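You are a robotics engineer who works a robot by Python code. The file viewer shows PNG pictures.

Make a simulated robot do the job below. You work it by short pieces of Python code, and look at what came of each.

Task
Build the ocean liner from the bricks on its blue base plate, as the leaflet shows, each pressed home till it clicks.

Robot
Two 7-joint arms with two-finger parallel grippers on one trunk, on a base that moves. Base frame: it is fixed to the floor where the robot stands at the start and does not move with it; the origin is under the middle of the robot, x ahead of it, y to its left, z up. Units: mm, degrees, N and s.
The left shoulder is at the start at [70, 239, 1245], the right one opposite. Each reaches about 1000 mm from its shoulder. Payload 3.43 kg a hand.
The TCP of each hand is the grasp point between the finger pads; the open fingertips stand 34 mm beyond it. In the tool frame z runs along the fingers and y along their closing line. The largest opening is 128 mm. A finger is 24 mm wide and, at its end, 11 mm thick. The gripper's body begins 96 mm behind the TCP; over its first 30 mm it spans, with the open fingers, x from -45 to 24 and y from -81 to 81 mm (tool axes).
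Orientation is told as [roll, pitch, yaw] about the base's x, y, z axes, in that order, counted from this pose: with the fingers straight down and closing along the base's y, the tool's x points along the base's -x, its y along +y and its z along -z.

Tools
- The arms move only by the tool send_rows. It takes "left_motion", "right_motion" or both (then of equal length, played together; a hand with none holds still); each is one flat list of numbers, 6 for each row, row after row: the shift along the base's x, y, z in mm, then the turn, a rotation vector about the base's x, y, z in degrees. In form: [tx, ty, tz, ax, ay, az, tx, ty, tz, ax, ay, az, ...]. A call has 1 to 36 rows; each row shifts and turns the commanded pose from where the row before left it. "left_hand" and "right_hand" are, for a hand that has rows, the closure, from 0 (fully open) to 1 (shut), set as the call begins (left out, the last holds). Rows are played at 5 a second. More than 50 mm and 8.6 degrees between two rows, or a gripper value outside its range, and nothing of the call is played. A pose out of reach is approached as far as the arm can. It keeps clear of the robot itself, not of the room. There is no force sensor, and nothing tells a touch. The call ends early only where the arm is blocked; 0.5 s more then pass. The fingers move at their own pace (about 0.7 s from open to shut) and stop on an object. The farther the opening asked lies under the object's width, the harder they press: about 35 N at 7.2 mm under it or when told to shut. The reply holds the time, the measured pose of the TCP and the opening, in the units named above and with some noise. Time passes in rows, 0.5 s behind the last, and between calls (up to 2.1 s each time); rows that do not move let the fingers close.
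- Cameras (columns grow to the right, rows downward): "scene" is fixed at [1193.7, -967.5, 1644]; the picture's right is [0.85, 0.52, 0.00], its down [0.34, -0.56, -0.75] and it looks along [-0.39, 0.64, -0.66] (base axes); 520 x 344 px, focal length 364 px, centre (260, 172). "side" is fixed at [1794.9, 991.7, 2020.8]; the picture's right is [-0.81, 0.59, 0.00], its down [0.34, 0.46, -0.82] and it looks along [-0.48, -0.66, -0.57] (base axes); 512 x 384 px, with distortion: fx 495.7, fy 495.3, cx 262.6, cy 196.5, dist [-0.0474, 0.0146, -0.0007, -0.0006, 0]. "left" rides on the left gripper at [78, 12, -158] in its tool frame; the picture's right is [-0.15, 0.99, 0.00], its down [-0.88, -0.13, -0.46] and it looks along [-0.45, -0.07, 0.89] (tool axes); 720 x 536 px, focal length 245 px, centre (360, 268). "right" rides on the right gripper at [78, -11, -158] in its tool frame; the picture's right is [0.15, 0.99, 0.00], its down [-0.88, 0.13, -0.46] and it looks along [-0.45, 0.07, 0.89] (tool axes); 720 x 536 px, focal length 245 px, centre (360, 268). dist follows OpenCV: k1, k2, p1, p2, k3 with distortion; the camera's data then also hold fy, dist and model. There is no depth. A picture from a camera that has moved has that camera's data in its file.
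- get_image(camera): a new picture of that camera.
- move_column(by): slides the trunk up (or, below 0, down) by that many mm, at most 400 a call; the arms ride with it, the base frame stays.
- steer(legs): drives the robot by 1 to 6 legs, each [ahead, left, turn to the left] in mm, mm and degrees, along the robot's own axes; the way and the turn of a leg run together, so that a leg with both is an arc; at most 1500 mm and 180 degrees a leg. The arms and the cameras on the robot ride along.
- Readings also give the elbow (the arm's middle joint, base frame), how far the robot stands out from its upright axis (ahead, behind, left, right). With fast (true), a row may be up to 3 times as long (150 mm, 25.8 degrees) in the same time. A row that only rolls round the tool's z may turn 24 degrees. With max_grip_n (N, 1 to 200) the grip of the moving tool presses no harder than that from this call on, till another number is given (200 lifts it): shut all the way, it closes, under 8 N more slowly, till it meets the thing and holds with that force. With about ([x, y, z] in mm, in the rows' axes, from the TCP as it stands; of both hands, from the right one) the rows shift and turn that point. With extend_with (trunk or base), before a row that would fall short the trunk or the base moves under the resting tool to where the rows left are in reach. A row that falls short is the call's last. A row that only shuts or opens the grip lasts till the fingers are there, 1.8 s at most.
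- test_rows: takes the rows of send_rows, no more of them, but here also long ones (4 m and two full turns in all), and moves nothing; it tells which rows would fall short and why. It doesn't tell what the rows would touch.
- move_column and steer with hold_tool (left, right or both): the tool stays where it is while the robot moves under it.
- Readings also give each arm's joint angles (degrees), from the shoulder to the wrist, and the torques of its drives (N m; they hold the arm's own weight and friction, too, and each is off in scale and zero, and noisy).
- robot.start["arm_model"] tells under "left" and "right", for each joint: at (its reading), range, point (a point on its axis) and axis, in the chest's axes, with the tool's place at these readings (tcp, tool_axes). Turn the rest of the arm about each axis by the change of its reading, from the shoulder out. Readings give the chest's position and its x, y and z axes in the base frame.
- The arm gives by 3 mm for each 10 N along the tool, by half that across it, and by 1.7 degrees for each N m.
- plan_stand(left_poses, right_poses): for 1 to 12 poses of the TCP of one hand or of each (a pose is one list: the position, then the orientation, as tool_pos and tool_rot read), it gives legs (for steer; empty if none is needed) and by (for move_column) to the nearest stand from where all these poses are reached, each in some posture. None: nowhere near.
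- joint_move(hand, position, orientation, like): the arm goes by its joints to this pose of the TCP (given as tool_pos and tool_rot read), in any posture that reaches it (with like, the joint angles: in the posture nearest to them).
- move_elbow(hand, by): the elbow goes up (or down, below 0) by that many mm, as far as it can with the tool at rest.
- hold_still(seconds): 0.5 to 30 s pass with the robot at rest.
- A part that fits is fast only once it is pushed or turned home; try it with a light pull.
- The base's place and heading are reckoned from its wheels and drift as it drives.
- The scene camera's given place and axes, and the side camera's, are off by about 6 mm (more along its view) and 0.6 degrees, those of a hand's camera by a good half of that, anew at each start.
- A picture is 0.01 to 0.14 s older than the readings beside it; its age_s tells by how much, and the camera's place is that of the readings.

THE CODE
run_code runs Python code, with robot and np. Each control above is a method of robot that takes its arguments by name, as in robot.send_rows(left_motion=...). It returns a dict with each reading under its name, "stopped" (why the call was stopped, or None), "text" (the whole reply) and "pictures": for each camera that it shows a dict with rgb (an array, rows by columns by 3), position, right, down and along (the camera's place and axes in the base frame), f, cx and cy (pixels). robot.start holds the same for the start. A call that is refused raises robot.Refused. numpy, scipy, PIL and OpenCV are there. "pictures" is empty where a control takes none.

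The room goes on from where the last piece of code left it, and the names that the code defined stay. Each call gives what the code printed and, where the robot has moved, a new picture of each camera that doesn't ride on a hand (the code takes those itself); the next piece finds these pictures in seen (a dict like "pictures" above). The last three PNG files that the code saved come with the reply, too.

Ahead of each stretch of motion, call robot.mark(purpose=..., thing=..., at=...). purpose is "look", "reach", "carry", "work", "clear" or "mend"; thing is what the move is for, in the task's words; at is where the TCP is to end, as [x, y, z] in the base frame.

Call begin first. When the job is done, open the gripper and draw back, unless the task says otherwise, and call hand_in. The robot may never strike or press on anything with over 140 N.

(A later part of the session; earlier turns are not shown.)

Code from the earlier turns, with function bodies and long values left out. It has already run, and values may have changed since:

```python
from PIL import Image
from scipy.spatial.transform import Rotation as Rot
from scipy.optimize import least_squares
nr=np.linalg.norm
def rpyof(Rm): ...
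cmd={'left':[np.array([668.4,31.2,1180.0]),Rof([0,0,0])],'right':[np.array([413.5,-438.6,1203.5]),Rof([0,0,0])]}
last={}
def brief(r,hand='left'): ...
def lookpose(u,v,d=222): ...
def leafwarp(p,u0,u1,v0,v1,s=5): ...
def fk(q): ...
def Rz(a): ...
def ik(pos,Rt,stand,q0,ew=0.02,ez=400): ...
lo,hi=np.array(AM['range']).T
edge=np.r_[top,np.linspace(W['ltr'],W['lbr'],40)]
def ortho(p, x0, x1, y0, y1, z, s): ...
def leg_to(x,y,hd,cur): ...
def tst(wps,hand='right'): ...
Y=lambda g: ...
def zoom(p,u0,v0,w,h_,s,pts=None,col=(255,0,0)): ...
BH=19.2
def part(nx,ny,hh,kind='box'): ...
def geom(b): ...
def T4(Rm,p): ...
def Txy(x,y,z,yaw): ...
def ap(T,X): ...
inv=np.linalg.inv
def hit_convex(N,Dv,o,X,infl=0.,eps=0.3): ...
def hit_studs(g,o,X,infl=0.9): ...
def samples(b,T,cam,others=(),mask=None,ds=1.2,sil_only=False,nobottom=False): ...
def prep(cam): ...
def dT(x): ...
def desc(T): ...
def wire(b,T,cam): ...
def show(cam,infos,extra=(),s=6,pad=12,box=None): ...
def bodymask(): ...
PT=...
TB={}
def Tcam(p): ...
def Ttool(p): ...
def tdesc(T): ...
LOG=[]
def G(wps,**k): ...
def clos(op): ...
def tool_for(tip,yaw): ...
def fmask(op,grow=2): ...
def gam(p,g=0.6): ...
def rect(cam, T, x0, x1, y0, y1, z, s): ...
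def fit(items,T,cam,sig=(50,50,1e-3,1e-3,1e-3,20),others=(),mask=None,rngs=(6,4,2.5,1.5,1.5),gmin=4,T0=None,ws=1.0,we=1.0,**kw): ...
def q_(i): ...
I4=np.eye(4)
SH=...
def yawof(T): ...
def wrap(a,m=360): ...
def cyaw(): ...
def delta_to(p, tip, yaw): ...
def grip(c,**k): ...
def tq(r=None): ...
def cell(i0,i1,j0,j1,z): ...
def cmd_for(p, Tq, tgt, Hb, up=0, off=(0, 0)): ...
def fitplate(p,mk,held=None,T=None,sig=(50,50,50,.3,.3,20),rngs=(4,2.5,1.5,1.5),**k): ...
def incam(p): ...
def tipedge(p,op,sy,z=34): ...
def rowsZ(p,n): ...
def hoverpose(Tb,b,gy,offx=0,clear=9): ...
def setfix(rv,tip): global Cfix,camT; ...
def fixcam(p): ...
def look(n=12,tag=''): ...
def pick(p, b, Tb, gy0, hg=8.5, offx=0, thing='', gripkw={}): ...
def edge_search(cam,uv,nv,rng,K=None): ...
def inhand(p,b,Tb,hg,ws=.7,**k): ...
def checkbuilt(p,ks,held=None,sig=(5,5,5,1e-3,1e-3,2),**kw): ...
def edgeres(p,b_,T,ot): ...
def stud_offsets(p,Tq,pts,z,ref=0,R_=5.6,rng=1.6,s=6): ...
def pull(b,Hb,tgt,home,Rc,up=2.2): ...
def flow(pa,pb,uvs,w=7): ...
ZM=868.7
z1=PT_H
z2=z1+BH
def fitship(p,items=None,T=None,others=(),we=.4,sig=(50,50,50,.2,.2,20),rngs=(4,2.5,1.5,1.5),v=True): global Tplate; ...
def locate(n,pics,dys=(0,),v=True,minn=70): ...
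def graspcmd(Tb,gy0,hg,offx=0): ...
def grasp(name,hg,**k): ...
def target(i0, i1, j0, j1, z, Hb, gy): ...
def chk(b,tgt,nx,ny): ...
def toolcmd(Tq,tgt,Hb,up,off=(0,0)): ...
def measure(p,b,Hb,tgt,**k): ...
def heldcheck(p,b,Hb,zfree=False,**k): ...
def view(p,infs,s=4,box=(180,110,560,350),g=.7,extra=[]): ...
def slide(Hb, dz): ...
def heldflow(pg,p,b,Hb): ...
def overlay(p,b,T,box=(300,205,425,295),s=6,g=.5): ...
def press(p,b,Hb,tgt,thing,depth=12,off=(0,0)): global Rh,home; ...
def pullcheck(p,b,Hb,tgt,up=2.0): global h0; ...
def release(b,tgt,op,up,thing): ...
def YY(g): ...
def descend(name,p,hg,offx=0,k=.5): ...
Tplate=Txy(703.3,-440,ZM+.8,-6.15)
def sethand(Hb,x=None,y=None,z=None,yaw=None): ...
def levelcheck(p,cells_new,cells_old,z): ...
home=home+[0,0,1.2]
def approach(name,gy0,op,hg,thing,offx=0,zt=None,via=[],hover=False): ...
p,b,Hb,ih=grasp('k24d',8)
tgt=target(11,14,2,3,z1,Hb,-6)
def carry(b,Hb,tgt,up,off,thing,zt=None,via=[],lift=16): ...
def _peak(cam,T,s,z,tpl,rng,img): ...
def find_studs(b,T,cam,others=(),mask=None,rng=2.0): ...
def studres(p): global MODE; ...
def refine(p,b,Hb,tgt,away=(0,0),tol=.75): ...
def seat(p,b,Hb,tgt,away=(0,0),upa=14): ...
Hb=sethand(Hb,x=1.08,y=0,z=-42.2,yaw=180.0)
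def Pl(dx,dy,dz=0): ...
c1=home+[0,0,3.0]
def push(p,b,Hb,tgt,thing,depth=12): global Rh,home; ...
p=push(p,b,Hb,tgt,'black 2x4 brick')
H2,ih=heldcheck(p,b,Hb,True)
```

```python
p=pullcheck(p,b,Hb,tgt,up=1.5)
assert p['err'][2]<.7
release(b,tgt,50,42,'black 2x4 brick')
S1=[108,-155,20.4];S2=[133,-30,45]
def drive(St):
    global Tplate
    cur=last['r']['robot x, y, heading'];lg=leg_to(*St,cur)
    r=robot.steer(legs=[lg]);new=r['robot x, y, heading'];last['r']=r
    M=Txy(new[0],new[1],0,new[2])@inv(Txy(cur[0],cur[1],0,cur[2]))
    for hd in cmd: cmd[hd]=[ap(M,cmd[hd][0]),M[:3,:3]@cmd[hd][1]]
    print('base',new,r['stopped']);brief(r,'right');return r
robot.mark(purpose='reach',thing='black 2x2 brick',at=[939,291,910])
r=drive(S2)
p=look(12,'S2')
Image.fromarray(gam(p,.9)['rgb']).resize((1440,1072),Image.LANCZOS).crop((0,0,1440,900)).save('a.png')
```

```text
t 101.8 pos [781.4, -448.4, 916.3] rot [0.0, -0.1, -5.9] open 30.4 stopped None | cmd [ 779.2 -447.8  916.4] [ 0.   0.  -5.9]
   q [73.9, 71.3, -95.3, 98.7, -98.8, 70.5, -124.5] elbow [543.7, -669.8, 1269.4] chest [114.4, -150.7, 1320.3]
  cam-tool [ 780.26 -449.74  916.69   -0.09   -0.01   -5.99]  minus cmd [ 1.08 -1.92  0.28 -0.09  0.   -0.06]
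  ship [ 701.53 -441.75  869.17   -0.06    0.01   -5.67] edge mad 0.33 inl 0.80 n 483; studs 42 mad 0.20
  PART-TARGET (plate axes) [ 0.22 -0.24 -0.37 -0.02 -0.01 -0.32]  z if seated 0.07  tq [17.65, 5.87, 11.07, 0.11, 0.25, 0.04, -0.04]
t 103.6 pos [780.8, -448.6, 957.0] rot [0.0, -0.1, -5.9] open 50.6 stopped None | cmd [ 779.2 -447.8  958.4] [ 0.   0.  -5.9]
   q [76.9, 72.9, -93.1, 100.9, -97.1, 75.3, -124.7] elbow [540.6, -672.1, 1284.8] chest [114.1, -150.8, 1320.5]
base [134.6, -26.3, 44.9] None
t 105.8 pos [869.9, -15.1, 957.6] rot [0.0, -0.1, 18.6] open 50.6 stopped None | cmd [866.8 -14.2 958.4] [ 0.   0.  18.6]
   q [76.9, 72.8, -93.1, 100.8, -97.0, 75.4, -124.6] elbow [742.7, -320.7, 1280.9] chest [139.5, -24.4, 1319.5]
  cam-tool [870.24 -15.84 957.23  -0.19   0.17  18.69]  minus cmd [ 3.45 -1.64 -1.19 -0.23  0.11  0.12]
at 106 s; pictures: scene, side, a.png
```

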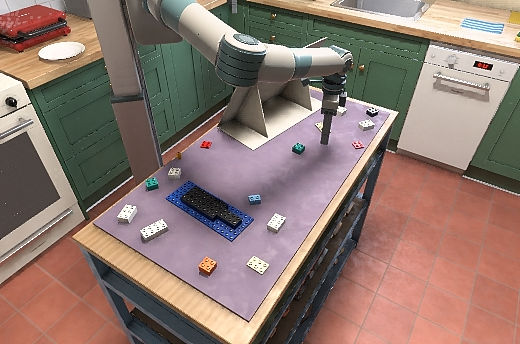

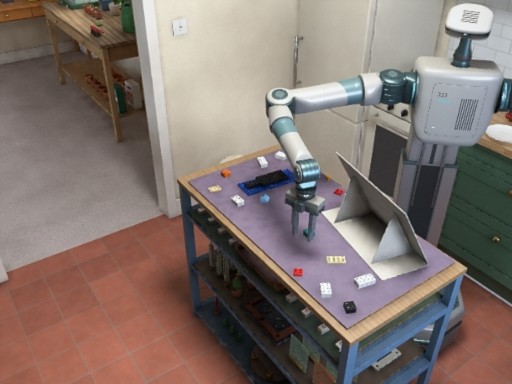

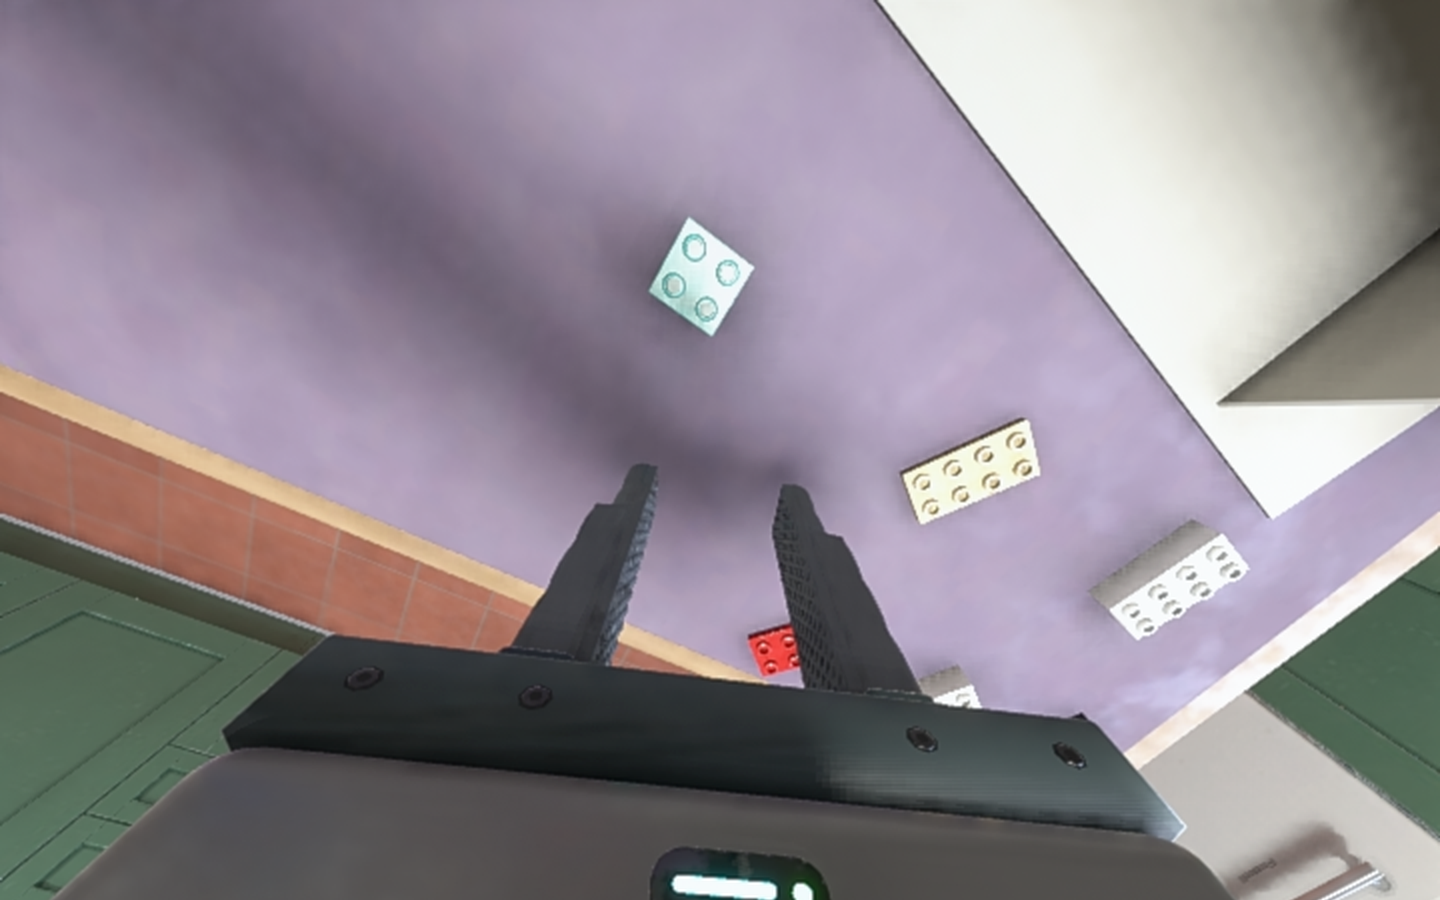

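```python
old={n:desc(TB[n]) for n in('teal_b','tan24','w24b')}
for n in old: locate(n,[p],(0,-5,5),minn=50);print('    drift',(desc(TB[n])-old[n])[[0,1,5]])
def ik3(pos,Rt,q3=-90):
    r=last['r'];Ca=np.array(r['chest axes']).T;o=np.array(r['chest position']);q0=np.array(r['right_joint angles'])
    pc=Ca.T@(np.array(pos)-o);Rc=Ca.T@Rt
    def f(q):
        p_,Rm,pts=fk(q);return np.r_[p_-pc,Rot.from_matrix(Rm@Rc.T).as_rotvec(degrees=True)*5,(q[2]-q3)*.3]
    s=least_squares(f,np.clip(q0,lo+1,hi-1),bounds=(lo,hi));p_,Rm,pts=fk(s.x);pts=pts@Ca.T+o
    d=[round(nr(np.linspace(pts[a],pts[b_],40)[:,None]-edge[None],axis=2).min()) for a,b_ in((1,3),(3,5))]
    print(np.round(pos),s.x.round(0),round(nr(p_-pc),1),'elbow',pts[3].round(0),'leaflet',d)
for X,g in(([939,291,910],-25),([949,190,910],-33),([818,236,910],-102),([815,101,904],-35),([607,-432,915],-6),([783,-449,930],-6),([633,-585,910],-20),([921,-527,904],-3)): ik3(X,Y(g))
tst([([939,291,945],Y(-25)),([939,291,909],Y(-25)),([939,291,960],Y(-25)),([850,-50,960],Y(-25)),([780,-300,960],Y(-15)),([607,-432,950],Y(-6)),([607,-432,905],Y(-6)),([607,-432,960],Y(-6)),([780,-300,960],Y(-15)),([815,101,904],Y(-35)),([783,-449,930],Y(-6)),([921,-527,904],Y(-3)),([615,-432,930],Y(-6))])
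```

```text
teal_b S2 [798.43 -60.73  -6.04] edge mad 0.16 inl 1.00 n 92; studs 4 mad 0.19
    drift [-0.01  1.54  0.24]
   tan24 S2 [815.02 105.69 -35.44] edge mad 0.35 inl 0.72 n 122; studs 0 mad 0.00
    drift [0.7  4.11 0.06]
   w24b S2 [812.35 240.14 -13.55] edge mad 0.13 inl 0.83 n 136; studs 8 mad 0.51
    drift [-5.22  3.74 -1.55]
[939 291 910] [ 76.  23. -90.  34. -93.  77. -99.] 0.0 elbow [ 731.   37. 1225.] leaflet [106, 110]
[949 190 910] [ 75.  40. -90.  57. -94.  76. -85.] 0.0 elbow [ 769.  -83. 1231.] leaflet [124, 160]
[818 236 910] [  74.   40.  -90.   81. -101.   78.    9.] 0.0 elbow [ 768.  -89. 1224.] leaflet [119, 103]
[815 101 904] [  70.   58.  -90.   98. -103.   75.  -58.] 0.0 elbow [ 768. -220. 1234.] leaflet [143, 129]
[ 607 -432  915] [  10.  118.  -99.  125. -164.    8.  -59.] 0.3 elbow [ 606. -450. 1489.] leaflet [323, 296]
[ 783 -449  930] [  30.  113.  -90.  100.  -68.   33. -155.] 0.0 elbow [ 591. -483. 1442.] leaflet [321, 349]
[ 633 -585  910] [  47.  123. -124.  100.  -53.   22. -172.] 0.6 elbow [ 499. -528. 1452.] leaflet [332, 443]
[ 921 -527  904] [ 113.  106. -134.   62.  -87.   67. -172.] 9.4 elbow [ 596. -496. 1264.] leaflet [285, 380]
right hand would fall short: row 12 (row 12: joint 7 at its end (1 is at the shoulder); short by 22.0 mm and 1.0 degrees; another posture of the arm reaches the last pose; with extend_with the robot looks for a place from which the rows are in reach)
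at 106 s; pictures: scene, side
```

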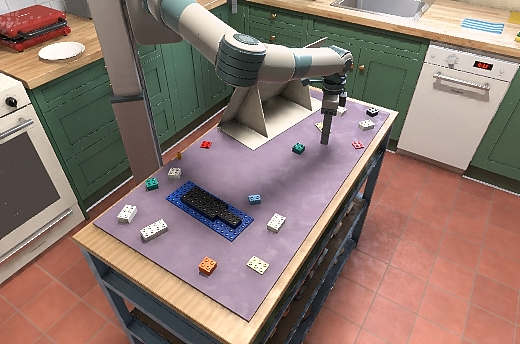

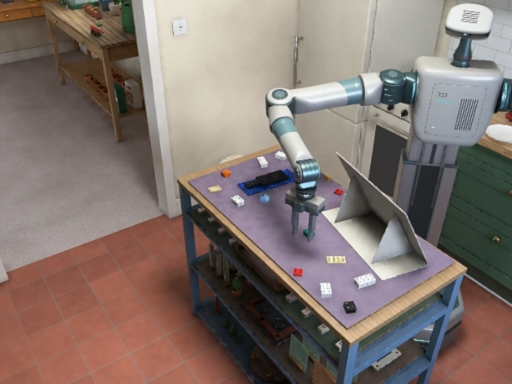

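```python
TB['k22']=Txy(938,295,ZM,-25);TB['w23c']=Txy(948,194,ZM,57)
r=approach('k22',-25,54,8,'black 2x2 brick',hover=True,zt=948)
p=look(12,'hover k22')
locate('k22',[p],(0,-10,10,-20,20),minn=50);ib=p['last'][1];locate('w23c',[p],(0,-6,6));locate('w24b',[p],(0,-6,6));locate('red_b',[p],minn=40);locate('tan24',[p])
view(p,[ib],s=2,box=(0,0,720,380),g=.8)
```

```text
t 108.1 pos [940.7, 293.5, 934.4] rot [-0.2, 0.0, -24.7] open 53.4 stopped None | cmd [938.5 296.2 935.4] [  0.   0. -25.]
   q [78.5, 24.9, -89.8, 38.6, -92.9, 79.0, -96.2] elbow [738.9, 22.2, 1241.7] chest [139.4, -22.3, 1319.8]
  cam-tool [940.82 293.58 935.25  -0.31   0.21 -24.74]  minus cmd [ 2.32 -2.62 -0.15 -0.19  0.33  0.26]
   k22 hover k22 [935.87 296.57 -26.01] edge mad 0.06 inl 0.95 n 112; studs 5 mad 0.26
   w24b hover k22 [814.18 240.08 -13.37] edge mad 0.06 inl 1.00 n 159; studs 7 mad 1.02
   tan24 hover k22 [816.47 102.64 -35.44] edge mad 0.24 inl 0.72 n 111; studs 8 mad 1.70
at 108 s; pictures: scene, side, a.png
```

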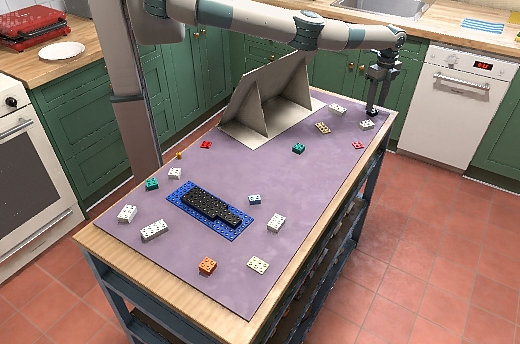

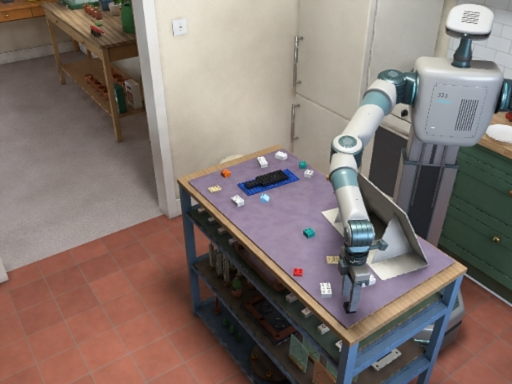

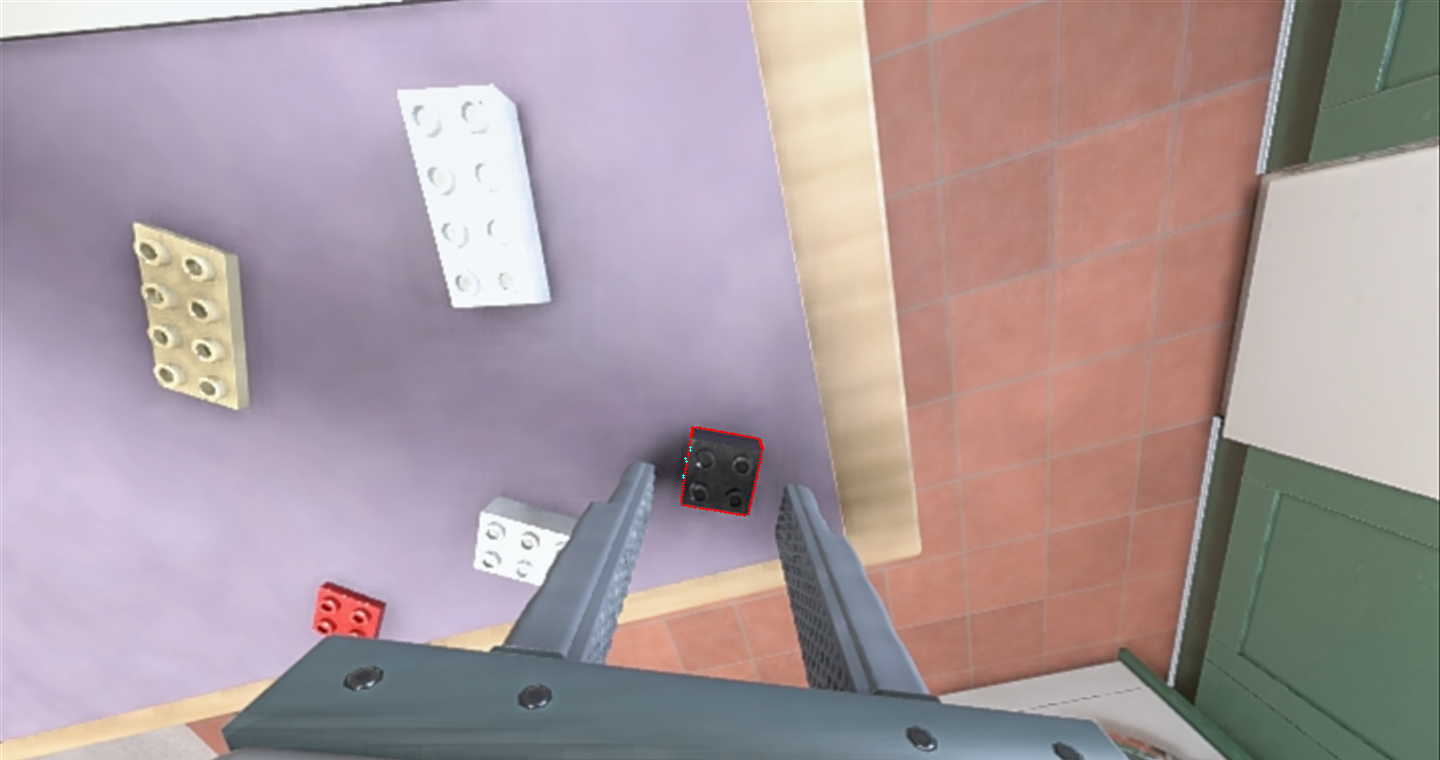

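```python
ph_=p
for nm,pp in(('tan24',ph_),('tan24',LOG[-2]),('tan23',[x for x in LOG if x['tag']=='hover k24e'][0]),('red_a',LOG[8])):
    o=[]
    for hh in(5.6,6.4,7.2,8.0,9.6):
        b_=dict(PT[nm][0]);b_['h']=hh
        T1,i1=fit([(b_,I4)],TB[nm],pp,mask=pp['mk'],ws=1,sig=(50,50,1.5,1e-3,1e-3,20));o.append('%.1f: z %.1f e%.2f/%.2f s%.2f'%(hh,T1[2,3]-ZM,i1['mad'],i1['inl'],np.median(nr(i1['se'],axis=1))))
    print(nm,' | '.join(o))
Image.fromarray(overlay(ph_,PT['tan24'][0],TB['tan24'],box=(50,100,140,215),s=8,g=.9)).save('b.png')
descend('k22',p,8,k=.8)
p,b,Hb,ih=grasp('k22',8);pg=p
Image.fromarray(overlay(p,b,p['T']@Hb,box=(310,200,410,290))).save('a.png')
```

```text
tan24 5.6: z 0.7 e0.11/0.97 s0.23 | 6.4: z -0.4 e0.16/0.71 s0.36 | 7.2: z -0.9 e0.15/0.70 s0.31 | 8.0: z -1.4 e0.15/0.84 s0.26 | 9.6: z -2.6 e0.13/0.94 s0.26
tan24 5.6: z 1.5 e0.13/0.87 s0.28 | 6.4: z 0.6 e0.08/0.88 s0.18 | 7.2: z -0.4 e0.24/0.87 s0.13 | 8.0: z -1.1 e0.36/0.67 s0.14 | 9.6: z -1.8 e0.23/0.70 s0.14
tan23 5.6: z 0.8 e0.05/0.99 s0.42 | 6.4: z 0.1 e0.04/0.99 s0.44 | 7.2: z -0.6 e0.05/0.98 s0.46 | 8.0: z -1.3 e0.06/0.98 s0.48 | 9.6: z -2.8 e0.07/0.97 s0.52
red_a 5.6: z 1.6 e0.09/0.98 s0.18 | 6.4: z 0.5 e0.08/0.98 s0.18 | 7.2: z -0.7 e0.14/0.97 s0.19 | 8.0: z -1.5 e0.20/0.81 s0.19 | 9.6: z -2.5 e0.18/0.65 s0.17
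t 109.6 pos [935.2, 296.3, 908.8] rot [-0.3, 0.0, -25.8] open 53.4 stopped None | cmd [934.1 298.9 910.4] [  0.   0. -26.]
   q [76.6, 23.3, -89.9, 36.1, -93.2, 77.1, -96.0] elbow [732.0, 34.8, 1223.7] chest [139.2, -21.8, 1319.8]
t 110.7 pos [934.7, 297.1, 908.1] rot [-0.4, -0.3, -25.7] open 30.5 stopped None | cmd [934.1 298.9 910.4] [  0.   0. -26.]
   q [76.6, 23.6, -90.1, 37.1, -93.4, 76.9, -95.4] elbow [736.5, 32.5, 1227.5] chest [139.2, -21.9, 1319.8]
  cam-tool [933.98 296.5  908.55  -0.34  -0.16 -25.79]  minus cmd [-0.14 -2.4  -1.85 -0.37  0.01  0.22]
  in hand [  1.11   0.1  -42.    -0.    -0.     0.32] edge mad 0.15 inl 0.98 n 47; studs 1 mad 0.38
  z free [  0.54   0.03 -40.5 ]
at 111 s; pictures: scene, side, b.png, a.png
```

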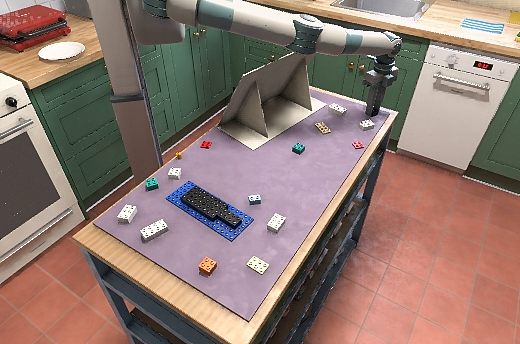

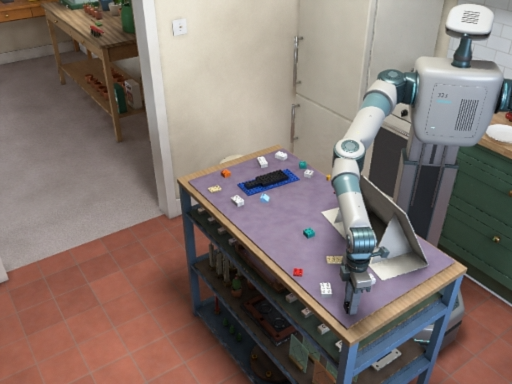

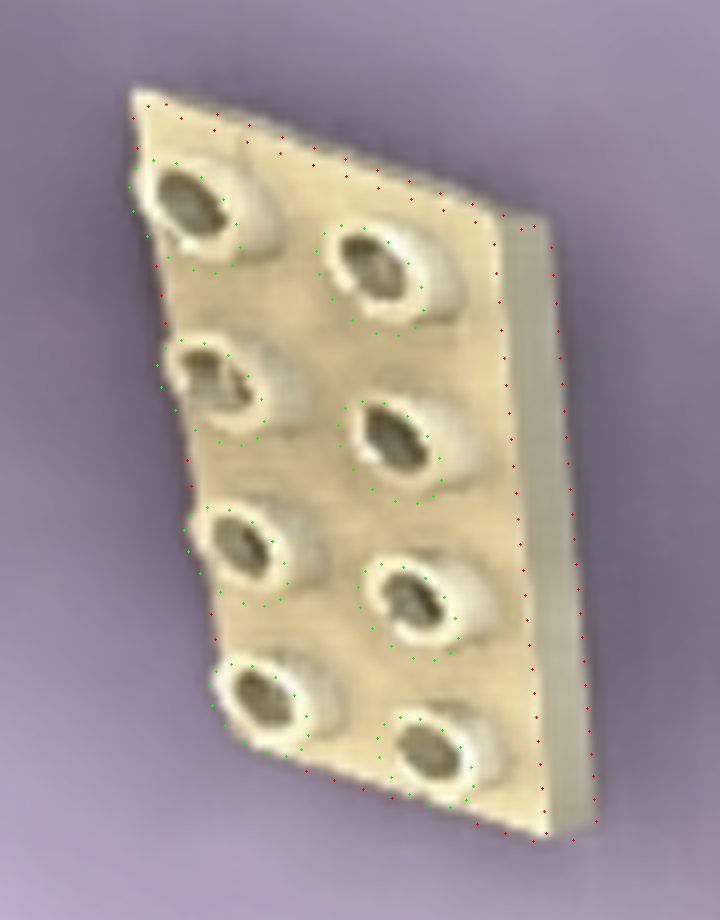

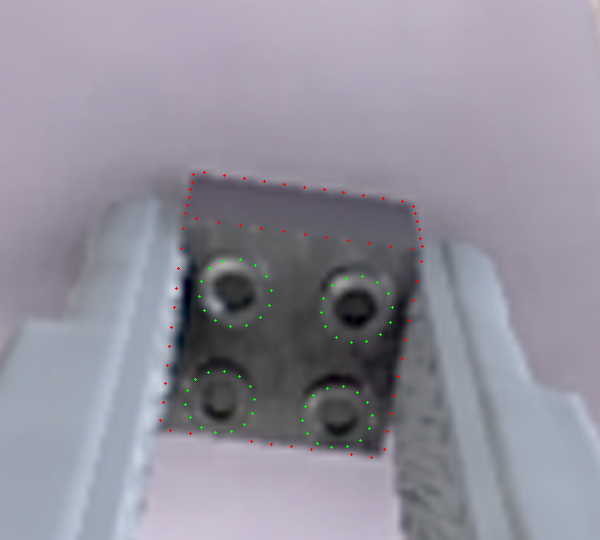

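```python
Hb=slide(Hb,-1.6)
tgt=target(1,2,2,3,z1,Hb,-6)
def back_to_S1(gy_end,thing,at,zt=958,xy=(812,-90)):
    p0=cmd['right'][0];robot.mark(purpose='carry',thing=thing,at=[float(v) for v in at])
    v=np.array([0,-1.]);g0=yawof(T4(cmd['right'][1],[0,0,0]));g1=g0+np.clip(wrap(gy_end+24.5-g0),-90,90)
    G([(p0+[0,0,16],None,16),([p0[0]+2,p0[1]-6,zt-4],None),([xy[0]+25,xy[1]+70,zt],Y(g0+(g1-g0)*.8)),([*xy,zt],Y(g1))],astep=8.4)
    return drive(S1)
def settle_over(b,Hb,tgt,up,off,thing,zt=None):
    Tq=Txy(*Tplate[:2,3],ZM+.3,desc(Tplate)[5]);pc,Rc=toolcmd(Tq,tgt,Hb,up,off);p0=cmd['right'][0]
    robot.mark(purpose='carry',thing=thing,at=[float(v) for v in pc-[0,0,up]])
    u=pc[:2]-p0[:2];u/=nr(u)
    G([([*(pc[:2]-8*u),max(pc[2]+8,p0[2]-6) if zt is None else zt],Rc),(pc,Rc,14)]+rowsZ(pc,2),astep=8.4);return look(16,'hover')
r=back_to_S1(-6,'black 2x2 brick',[598,-431,915])
p=settle_over(b,Hb,tgt,BH+SH+7,(-3,0),'black 2x2 brick')
Tq,iq=fitship(p,others=[(b,p['T']@Hb)],rngs=(7,5,3,2))
Tq,iq=measure(p,b,Hb,tgt);H2,ih=heldcheck(p,b,Hb);_=heldcheck(p,b,Hb,True)
view(p,[iq,ih],s=5,box=(270,160,460,350),extra=[iq['SU']])
```

```text
t 113.8 pos [813.2, -92.7, 956.3] rot [-0.2, 0.1, 18.6] open 30.5 stopped None | cmd [812. -90. 958.] [ 0.   0.  18.5]
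   q [75.2, 84.5, -94.5, 114.2, -99.6, 73.2, -122.5] elbow [703.6, -398.8, 1296.3] chest [139.2, -24.2, 1319.0]
base [107.5, -157.4, 20.0] None
t 116.2 pos [696.0, -501.5, 956.3] rot [-0.1, 0.0, -6.2] open 30.2 stopped None | cmd [ 695.7 -499.4  958. ] [ 0.   0.  -6.3]
   q [75.2, 84.6, -94.5, 114.3, -99.6, 73.1, -122.5] elbow [466.7, -733.0, 1294.9] chest [111.9, -156.5, 1318.2]
t 118.4 pos [603.2, -431.3, 945.3] rot [-0.1, 0.0, -6.2] open 30.2 stopped None | cmd [ 603.1 -430.7  945.5] [ 0.  0. -6.]
   q [70.2, 83.2, -95.4, 132.5, -109.3, 73.4, -101.5] elbow [473.9, -726.8, 1289.2] chest [110.5, -156.5, 1318.4]
  cam-tool [ 604.   -432.67  944.06   -0.03    0.17   -6.16]  minus cmd [ 0.91 -1.94 -1.44 -0.01  0.17 -0.17]
  ship [ 701.93 -440.02  869.23   -0.01   -0.02   -5.59] edge mad 0.46 inl 0.53 n 163; studs 13 mad 0.23
  ship [ 701.83 -440.02  869.35   -0.      0.     -5.59] edge mad 0.32 inl 0.77 n 163; studs 13 mad 0.21
  PART-TARGET (plate axes) [-1.77 -2.23 28.61 -0.02  0.17 -0.25]  z if seated 23.85  tq [9.98, 6.51, 8.44, 2.19, -0.06, -0.05, -0.08]
  held now [  0.64  -0.07 -40.4   -0.     0.     0.71] edge mad 0.13 inl 0.82 n 44; studs 2 mad 0.53
  held now [  0.02  -0.2  -38.9   -0.     0.     0.6 ] edge mad 0.16 inl 0.84 n 43; studs 2 mad 0.57
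at 118 s; pictures: scene, side, a.png
```

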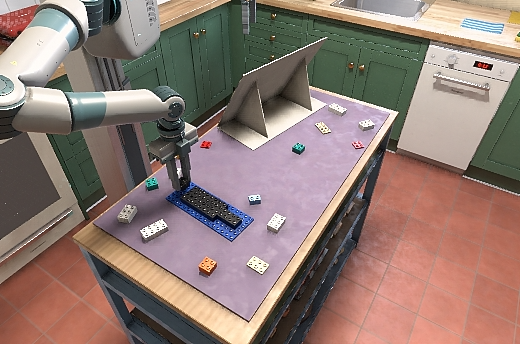

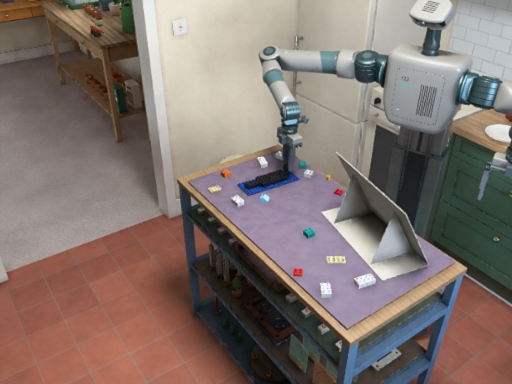

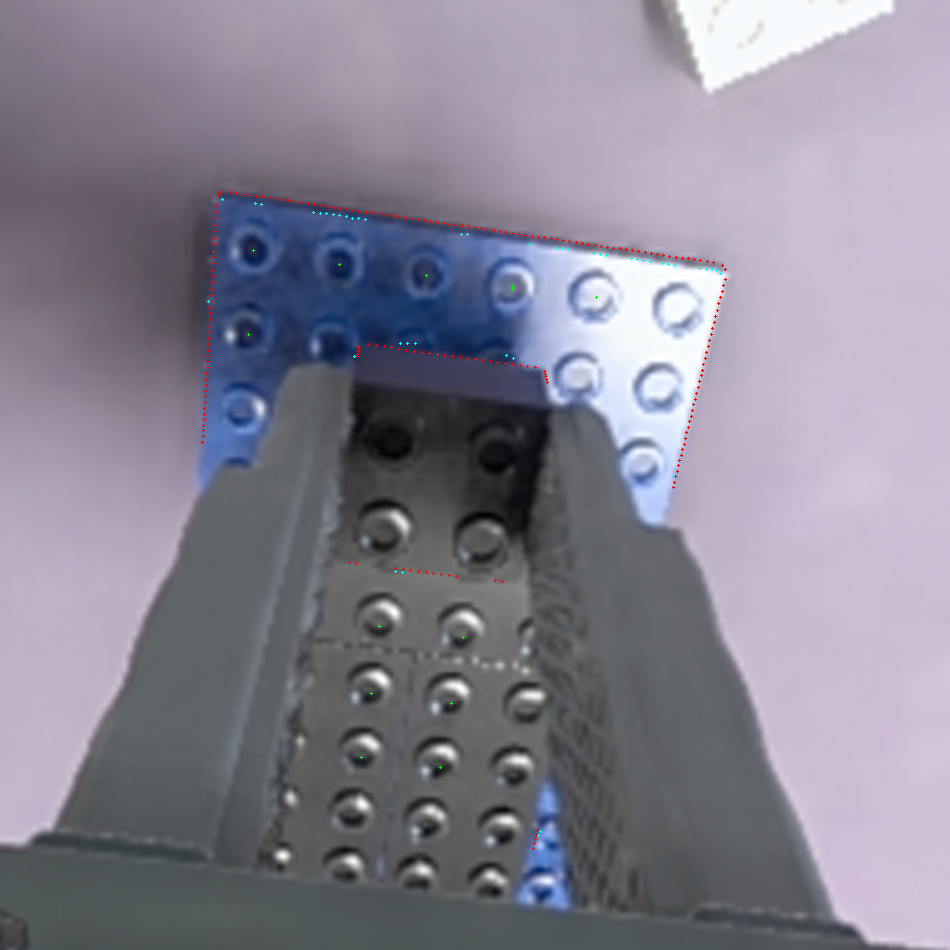

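```python
def touch(p,b,Hb,tgt,off=(0,0),up=1.8):
    global home,Rh
    home,Rh=cmd_for(p,p['Tq'],tgt,Hb,up=0,off=off);a=home+[0,0,min(5.6,max(p['err'][2],4.8))]
    G([(a,Rh),(a,Rh),(home+[0,0,up],Rh,2)]+rowsZ(home+[0,0,up],2))
    p=look(16,'touch');measure(p,b,Hb,tgt);return p
def nudge(p,b,Hb,tgt,dx,dy,dyaw=0):
    global Rh
    c=cmd['right'][0]+Pl(dx,dy);Rh=Rz(dyaw)@cmd['right'][1];G([(c,Rh)]+rowsZ(c,3));p=look(16,'touch');measure(p,b,Hb,tgt);return p
Hb=sethand(Hb,x=.55,y=-.03,z=-40.3,yaw=0.2);measure(p,b,Hb,tgt)
p=seat(p,b,Hb,tgt,(-1,0))
if nr(p['err'][:2])>1.3: p=refine(p,b,Hb,tgt,(-1,0),1.3)
p=touch(p,b,Hb,tgt,(.15,0))
view(p,[p['iq']],s=5,box=(270,170,460,350),extra=[p['iq']['SU'],wire(b,p['T']@Hb,p)])
```

```text
ship [ 701.83 -440.02  869.35   -0.      0.     -5.59] edge mad 0.32 inl 0.77 n 163; studs 13 mad 0.21
  PART-TARGET (plate axes) [-1.65 -2.26 28.71 -0.02  0.17 -0.37]  z if seated 24.23  tq [9.98, 6.51, 8.44, 2.19, -0.06, -0.05, -0.08]
t 119.8 pos [605.7, -431.1, 920.6] rot [-0.1, 0.2, -5.6] open 30.2 stopped None | cmd [ 604.6 -428.6  922.8] [ 0.   0.  -5.6]
   q [67.8, 81.6, -96.5, 130.5, -111.9, 71.0, -101.4] elbow [483.8, -723.3, 1280.1] chest [110.7, -156.5, 1318.4]
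  cam-tool [ 605.22 -430.73  920.54   -0.07    0.25   -5.55]  minus cmd [ 0.58 -2.12 -2.24 -0.05  0.26  0.07]
  ship [ 700.6  -440.19  868.94   -0.04    0.02   -5.56] edge mad 0.22 inl 0.97 n 148; studs 14 mad 0.17
  PART-TARGET (plate axes) [ 0.52  0.09  5.57 -0.03  0.23  0.21]  z if seated 6.80  tq [10.52, 7.33, 8.05, 2.12, -0.1, -0.07, 0.01]
t 121.1 pos [606.1, -431.6, 917.9] rot [-0.1, 0.1, -5.7] open 30.2 stopped None | cmd [ 604.3 -428.7  919. ] [ 0.   0.  -5.8]
   q [67.5, 81.6, -96.6, 130.3, -112.2, 70.6, -101.3] elbow [483.8, -723.3, 1280.1] chest [110.1, -156.3, 1318.5]
  cam-tool [ 605.51 -431.95  919.27   -0.13    0.15   -5.78]  minus cmd [ 1.24 -3.28  0.26 -0.12  0.16  0.05]
  ship [ 701.05 -441.2   870.46   -0.05    0.04   -5.58] edge mad 0.18 inl 0.82 n 147; studs 15 mad 0.20
  PART-TARGET (plate axes) [ 0.45 -0.21  2.75 -0.08  0.11 -0.01]  z if seated 3.72  tq [9.33, 6.89, 7.44, 1.46, 0.07, -0.08, -0.08]
at 121 s; pictures: scene, side, a.png
```

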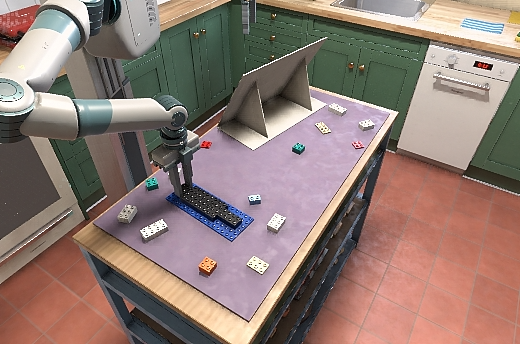

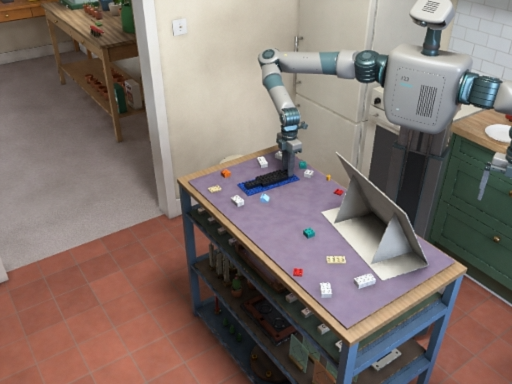

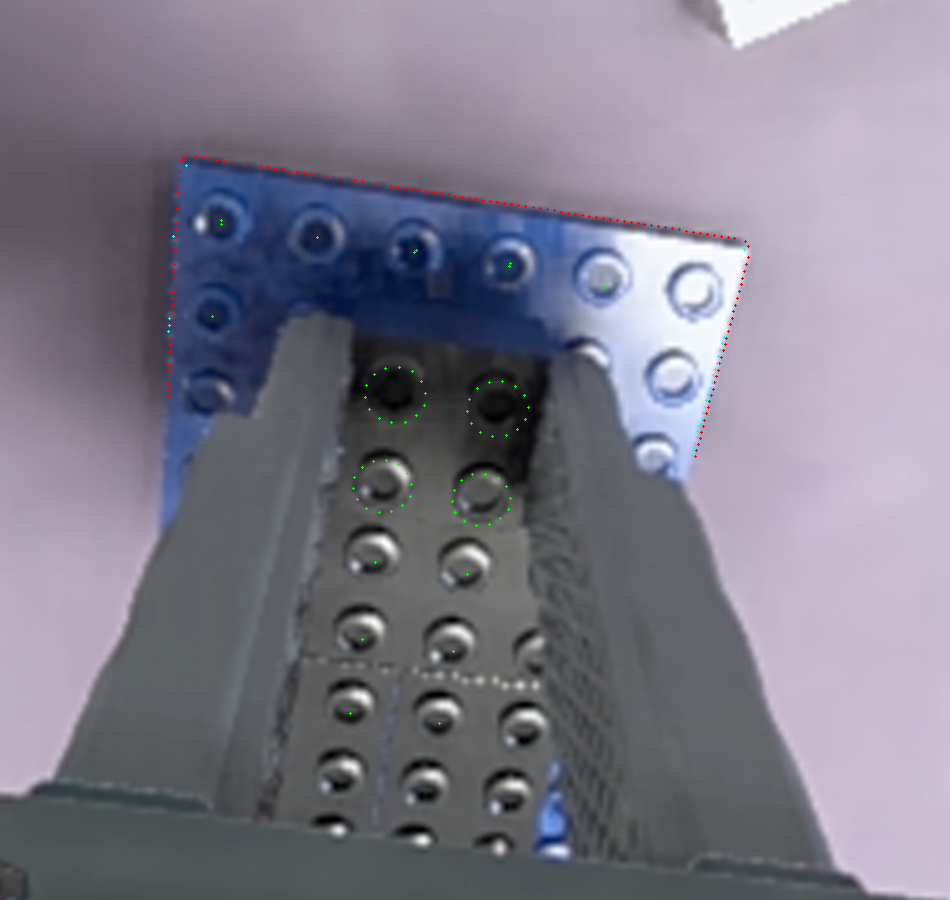

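```python
p=push(p,b,Hb,tgt,'black 2x2 brick',depth=9.5);H2,ih=heldcheck(p,b,Hb,True)
Image.fromarray(rect(gam(p,.6),p['Tq'],-135,0,-50,50,z2,6)).save('a.png')
```

```text
t 122.4 pos [605.6, -430.2, 915.6] rot [-0.1, 0.1, -5.7] open 30.2 stopped None | cmd [ 604.3 -428.7  907.7] [ 0.   0.  -5.8]
   q [67.0, 81.2, -96.6, 129.6, -112.4, 70.2, -101.4] elbow [484.7, -721.1, 1277.2] chest [109.9, -157.0, 1318.0]
  cam-tool [ 606.34 -432.04  914.64   -0.24    0.16   -5.72]  minus cmd [ 2.07 -3.37  6.92 -0.22  0.18  0.11]
  ship [ 701.86 -441.25  869.34   -0.05    0.04   -5.49] edge mad 0.15 inl 0.85 n 144; studs 14 mad 0.19
  PART-TARGET (plate axes) [ 0.47 -0.17 -0.77 -0.19  0.12 -0.03]  z if seated 0.26  tq [5.45, 4.87, 3.39, 0.27, -0.15, -0.83, -0.08]
  held now [  0.48   0.27 -39.76  -0.     0.     0.71] edge mad 0.47 inl 0.56 n 27; studs 2 mad 0.23
at 122 s; pictures: scene, side, a.png
```

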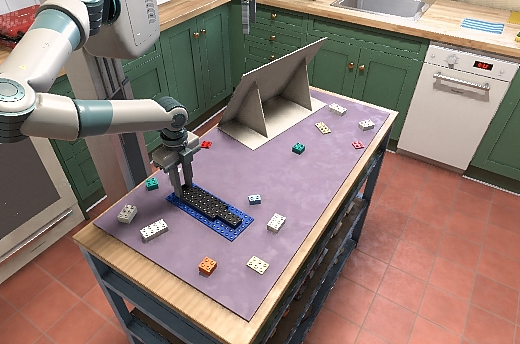

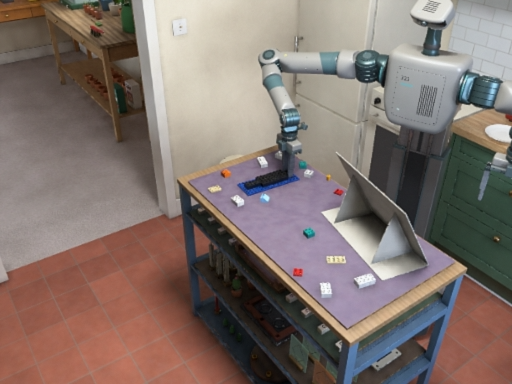

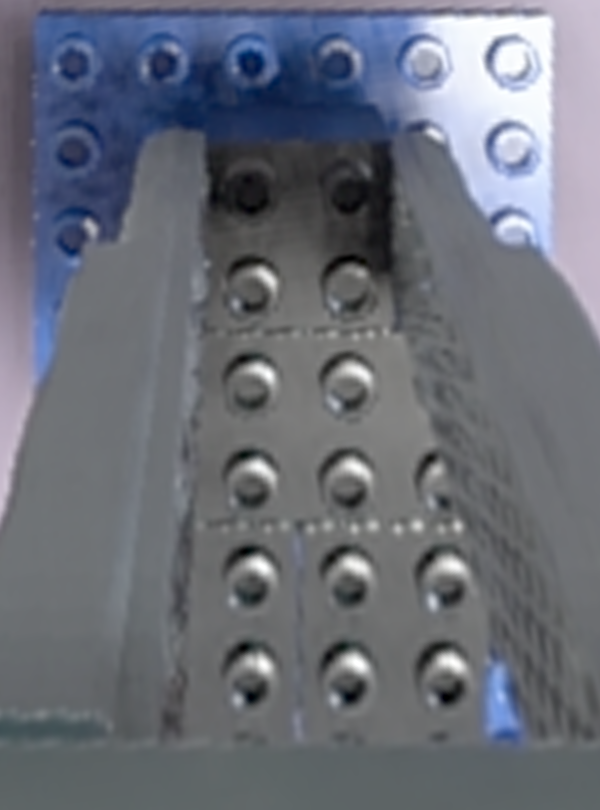

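```python
levelcheck(p,[(i,j) for i in(1,2) for j in(2,3)],[(i,j) for i in(3,4,5,6) for j in(2,3)],z2+SH)
p=pullcheck(p,b,Hb,tgt,up=1.5)
assert p['err'][2]<.3
release(b,tgt,48,32,'black 2x2 brick')
for X,g in(([815,102,904],-35),([815,102,950],-35),([800,-60,950],-30),([760,-200,950],-20)): ik3(X,Y(g))
tst([([790,-170,950],Y(-24)),([815,102,945],Y(-35)),([815,102,903],Y(-35)),([815,102,950],Y(-35)),([783,-449,950],Y(-6))])
```

```text
new part above its neighbours by 0.12 +- 0.89 rows [[-0.36, 0.21], [0.11, 0.01], [-0.27, -0.1]]
t 123.8 pos [605.7, -430.1, 915.6] rot [-0.2, 0.1, -5.6] open 30.2 stopped None | cmd [ 604.3 -428.7  916.4] [ 0.   0.  -5.8]
   q [66.8, 81.4, -96.4, 130.1, -112.7, 70.4, -101.3] elbow [481.5, -722.6, 1277.2] chest [110.9, -157.5, 1317.5]
  cam-tool [ 606.45 -431.96  914.6    -0.23    0.12   -5.52]  minus cmd [ 2.19 -3.3  -1.85 -0.22  0.14  0.31]
  ship [ 702.06 -440.79  869.3    -0.05    0.04   -5.25] edge mad 0.17 inl 0.87 n 144; studs 12 mad 0.15
  PART-TARGET (plate axes) [ 0.46 -0.17 -0.76 -0.18  0.08 -0.06]  z if seated 0.24  tq [10.51, 8.5, 8.6, 2.66, 0.11, -0.09, 0.03]
t 125.5 pos [606.4, -431.0, 946.6] rot [-0.2, 0.2, -5.6] open 47.5 stopped None | cmd [ 604.3 -428.7  948.4] [ 0.   0.  -5.8]
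   q [69.3, 82.9, -93.7, 132.3, -108.8, 74.1, -102.1] elbow [477.5, -724.4, 1284.8] chest [110.9, -157.6, 1317.5]
[815 102 904] [ 75.  -2. -90.  37. -99.  79. -85.] 0.0 elbow [ 625. -168. 1211.] leaflet [85, 70]
[815 102 950] [ 79.  -0. -90.  43. -97.  82. -82.] 0.0 elbow [ 637. -181. 1237.] leaflet [115, 103]
[800 -60 950] [  78.   26.  -90.   79. -100.   83.  -76.] 0.0 elbow [ 675. -371. 1235.] leaflet [258, 150]
[ 760 -200  950] [  76.   45.  -90.  100. -101.   82.  -84.] 0.0 elbow [ 647. -514. 1240.] leaflet [369, 156]
every row is in reach
at 126 s; pictures: scene, side
```

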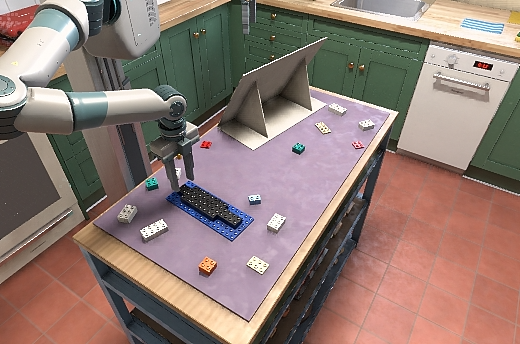

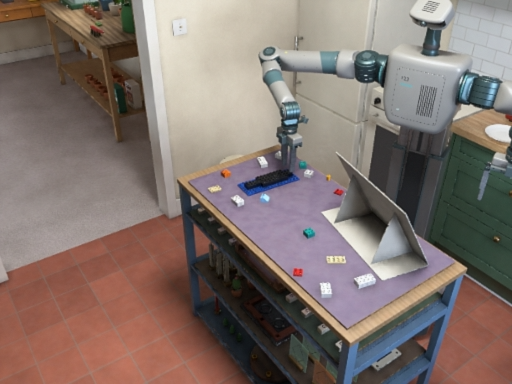

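```python
def ikS(St,pos,g,q3=-90,q0=[75,45,-90,90,-100,75,-60]):
    Ca=Rz(St[2]);o=np.array([St[0]+4,St[1]+2,1319]);pc=Ca.T@(np.array(pos)-o);Rc=Ca.T@Y(g)
    def f(q):
        p_,Rm,pts=fk(q);return np.r_[p_-pc,Rot.from_matrix(Rm@Rc.T).as_rotvec(degrees=True)*5,(q[2]-q3)*.3]
    s=least_squares(f,np.clip(q0,lo+1,hi-1),bounds=(lo,hi));p_,Rm,pts=fk(s.x);pts=pts@Ca.T+o
    d=[round(nr(np.linspace(pts[a],pts[b_],40)[:,None]-edge[None],axis=2).min()) for a,b_ in((1,3),(3,5))]
    print(' ',pos,g,s.x.round(0),round(nr(p_-pc),1),'elbow',pts[3].round(0),'leaflet',d)
for St in([114,-105,30],[120,-80,35]):
    print(St)
    for X,g in(([815,102,904],-35),([783,-449,930],-6),([921,-527,904],-183),([615,-432,930],-186),([665,-437,935],-186),([814,240,910],-103),([965,72,903],-43),([633,-585,910],-110),([529,-582,910],-162)): ikS(St,X,g,q0=[75,45,-90,90,-100,75,-100-g])
```

```text
[114, -105, 30]
  [815, 102, 904] -35 [  74.   24.  -90.   69. -101.   79.  -69.] 0.0 elbow [ 704. -209. 1211.] leaflet [125, 117]
  [783, -449, 930] -6 [  65.   90.  -90.  101.  -95.   66. -132.] 0.0 elbow [ 535. -631. 1306.] leaflet [401, 350]
  [921, -527, 904] -183 [ 66.  75. -90.  59. -83.  68.  15.] 0.0 elbow [ 609. -563. 1265.] leaflet [368, 432]
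  [615, -432, 930] -186 [  52.  102.  -90.  130. -110.   57.   70.] 0.0 elbow [ 466. -668. 1357.] leaflet [408, 297]
  [665, -437, 935] -186 [  58.   99.  -90.  123. -104.   61.   63.] 0.0 elbow [ 479. -663. 1341.] leaflet [408, 305]
  [814, 240, 910] -103 [ 76.  -0. -90.  32. -97.  78. -14.] 0.0 elbow [ 637.  -39. 1218.] leaflet [86, 64]
  [965, 72, 903] -43 [  76.    7.  -90.   10.  -91.   76. -104.] 6.0 elbow [ 664.  -84. 1220.] leaflet [90, 90]
  [633, -585, 910] -110 [ 38. 110. -90. 111. -92.  39. -37.] 0.0 elbow [ 439. -670. 1410.] leaflet [408, 448]
  [529, -582, 910] -162 [  16.  116.  -90.  124. -117.   18.   40.] 0.0 elbow [ 456. -644. 1470.] leaflet [408, 456]
[120, -80, 35]
  [815, 102, 904] -35 [  73.   36.  -90.   80. -102.   78.  -64.] 0.0 elbow [ 730. -217. 1216.] leaflet [135, 128]
  [783, -449, 930] -6 [  59.   99.  -90.  102.  -92.   59. -136.] 0.0 elbow [ 536. -602. 1338.] leaflet [373, 350]
  [921, -527, 904] -183 [ 61.  83. -90.  60. -77.  64.  11.] 0.0 elbow [ 614. -540. 1282.] leaflet [341, 420]
  [615, -432, 930] -186 [  41.  111.  -90.  130. -110.   44.   68.] 0.0 elbow [ 483. -618. 1415.] leaflet [379, 297]
  [665, -437, 935] -186 [  49.  109.  -90.  123. -102.   50.   59.] 0.0 elbow [ 487. -622. 1391.] leaflet [379, 305]
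  [814, 240, 910] -103 [ 75.  16. -90.  55. -99.  79.  -2.] 0.0 elbow [ 696.  -69. 1216.] leaflet [95, 88]
  [965, 72, 903] -43 [ 75.  27. -90.  40. -93.  76. -89.] 0.0 elbow [ 723. -150. 1222.] leaflet [113, 131]
  [633, -585, 910] -110 [ 19. 114. -90. 109. -74.  20. -52.] 0.0 elbow [ 506. -593. 1459.] leaflet [379, 448]
  [529, -582, 910] -162 [   8.  117.  -98.  120. -164.    4.   87.] 0.2 elbow [ 519. -575. 1484.] leaflet [379, 456]
at 126 s; pictures: none, as the robot has not moved
```

```python
S3=[112,-105,30]
def prepose(St,pos,g):
    cur=last['r']['robot x, y, heading'];M=Txy(cur[0],cur[1],0,cur[2])@inv(Txy(St[0],St[1],0,St[2]))
    return ap(M,pos),M[:3,:3]@Y(g)
TB['tan24']=Txy(815,103,ZM,-35.4)
pp_,Rp=prepose(S3,[815,103,946],-35.4);print(pp_,rpyof(Rp))
robot.mark(purpose='reach',thing='tan 2x4 plate',at=[815,103,904])
G([(pp_,Rp)],grip=clos(50),astep=8.4)
r=drive(S3)
p=look(12,'hover tan24')
def locate(n,pics,dys=(0,),v=True,minn=70,dxy=((0,0),)):
    out=[]
    for pp in pics:
        best=None
        for dy in dys:
          for dd in dxy:
            try: T1,i1=fit([(PT[n][0],I4)],Txy(*dd,0,0)@TB[n]@Txy(0,0,0,dy),pp,mask=pp['mk'],ws=.6,sil_only=True,rngs=(8,6,4,2.5,1.5,1.5))
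            except Exception: continue
            if i1['n']>=minn and (best is None or i1['inl']*i1['n']>best[1]['inl']*best[1]['n']): best=(T1,i1)
        if best and best[1]['inl']>.7:
            out.append(desc(best[0]));pp['last']=best
            if v: print('  ',n,pp.get('tag',''),out[-1][[0,1,5]],q_(best[1]))
    if out:
        d=np.median(out,0);TB[n]=Txy(d[0],d[1],ZM,d[5])
    return TB[n]
DXY=((0,0),(3,3),(-3,3),(3,-3),(-3,-3))
locate('tan24',[p],dxy=DXY);ib=p['last'][1]
for n in('tan24','teal_b','w24b'):
    T1,i1=fit([(PT[n][0],I4)],TB[n],p,mask=p['mk'],ws=1,sig=(50,50,50,1e-3,1e-3,20));print(n,desc(T1)[[0,1,2,5]],q_(i1),i1['sd'][2].round(1))
view(p,[ib],s=2,box=(0,0,720,380),g=.8)
```

```text
[835.94 -74.63 946.  ] [  0.    0.  -45.4]
t 128.4 pos [837.1, -75.0, 945.6] rot [-0.3, 0.2, -45.1] open 49.4 stopped None | cmd [835.9 -74.6 946. ] [  0.    0.  -45.4]
   q [77.8, 26.2, -89.2, 73.2, -99.1, 82.5, -67.2] elbow [679.5, -376.5, 1232.7] chest [111.6, -155.7, 1317.9]
base [112.0, -105.8, 30.2] None
t 130.5 pos [814.9, 105.1, 944.0] rot [-0.2, 0.0, -34.8] open 49.4 stopped None | cmd [814.3 104.7 946. ] [  0.    0.  -35.2]
   q [77.7, 26.3, -89.2, 73.4, -99.2, 82.4, -67.1] elbow [712.0, -217.4, 1233.3] chest [116.8, -100.5, 1316.5]
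  cam-tool [816.22 105.72 945.52  -0.13   0.19 -34.83]  minus cmd [ 1.95  1.06 -0.48  0.    0.23  0.38]
   tan24 hover tan24 [814.59 101.26 -35.69] edge mad 0.11 inl 0.84 n 145; studs 8 mad 0.44
tan24 [814.2  101.59 869.49 -35.6 ] edge mad 0.13 inl 0.83 n 166; studs 8 mad 0.30 0.8
teal_b [798.09 -61.54 869.86  -6.42] edge mad 0.14 inl 0.99 n 162; studs 4 mad 0.26 1.1
w24b [813.26 237.83 870.96 -13.59] edge mad 0.17 inl 0.82 n 236; studs 8 mad 0.34 0.5
at 130 s; pictures: scene, side, a.png
```

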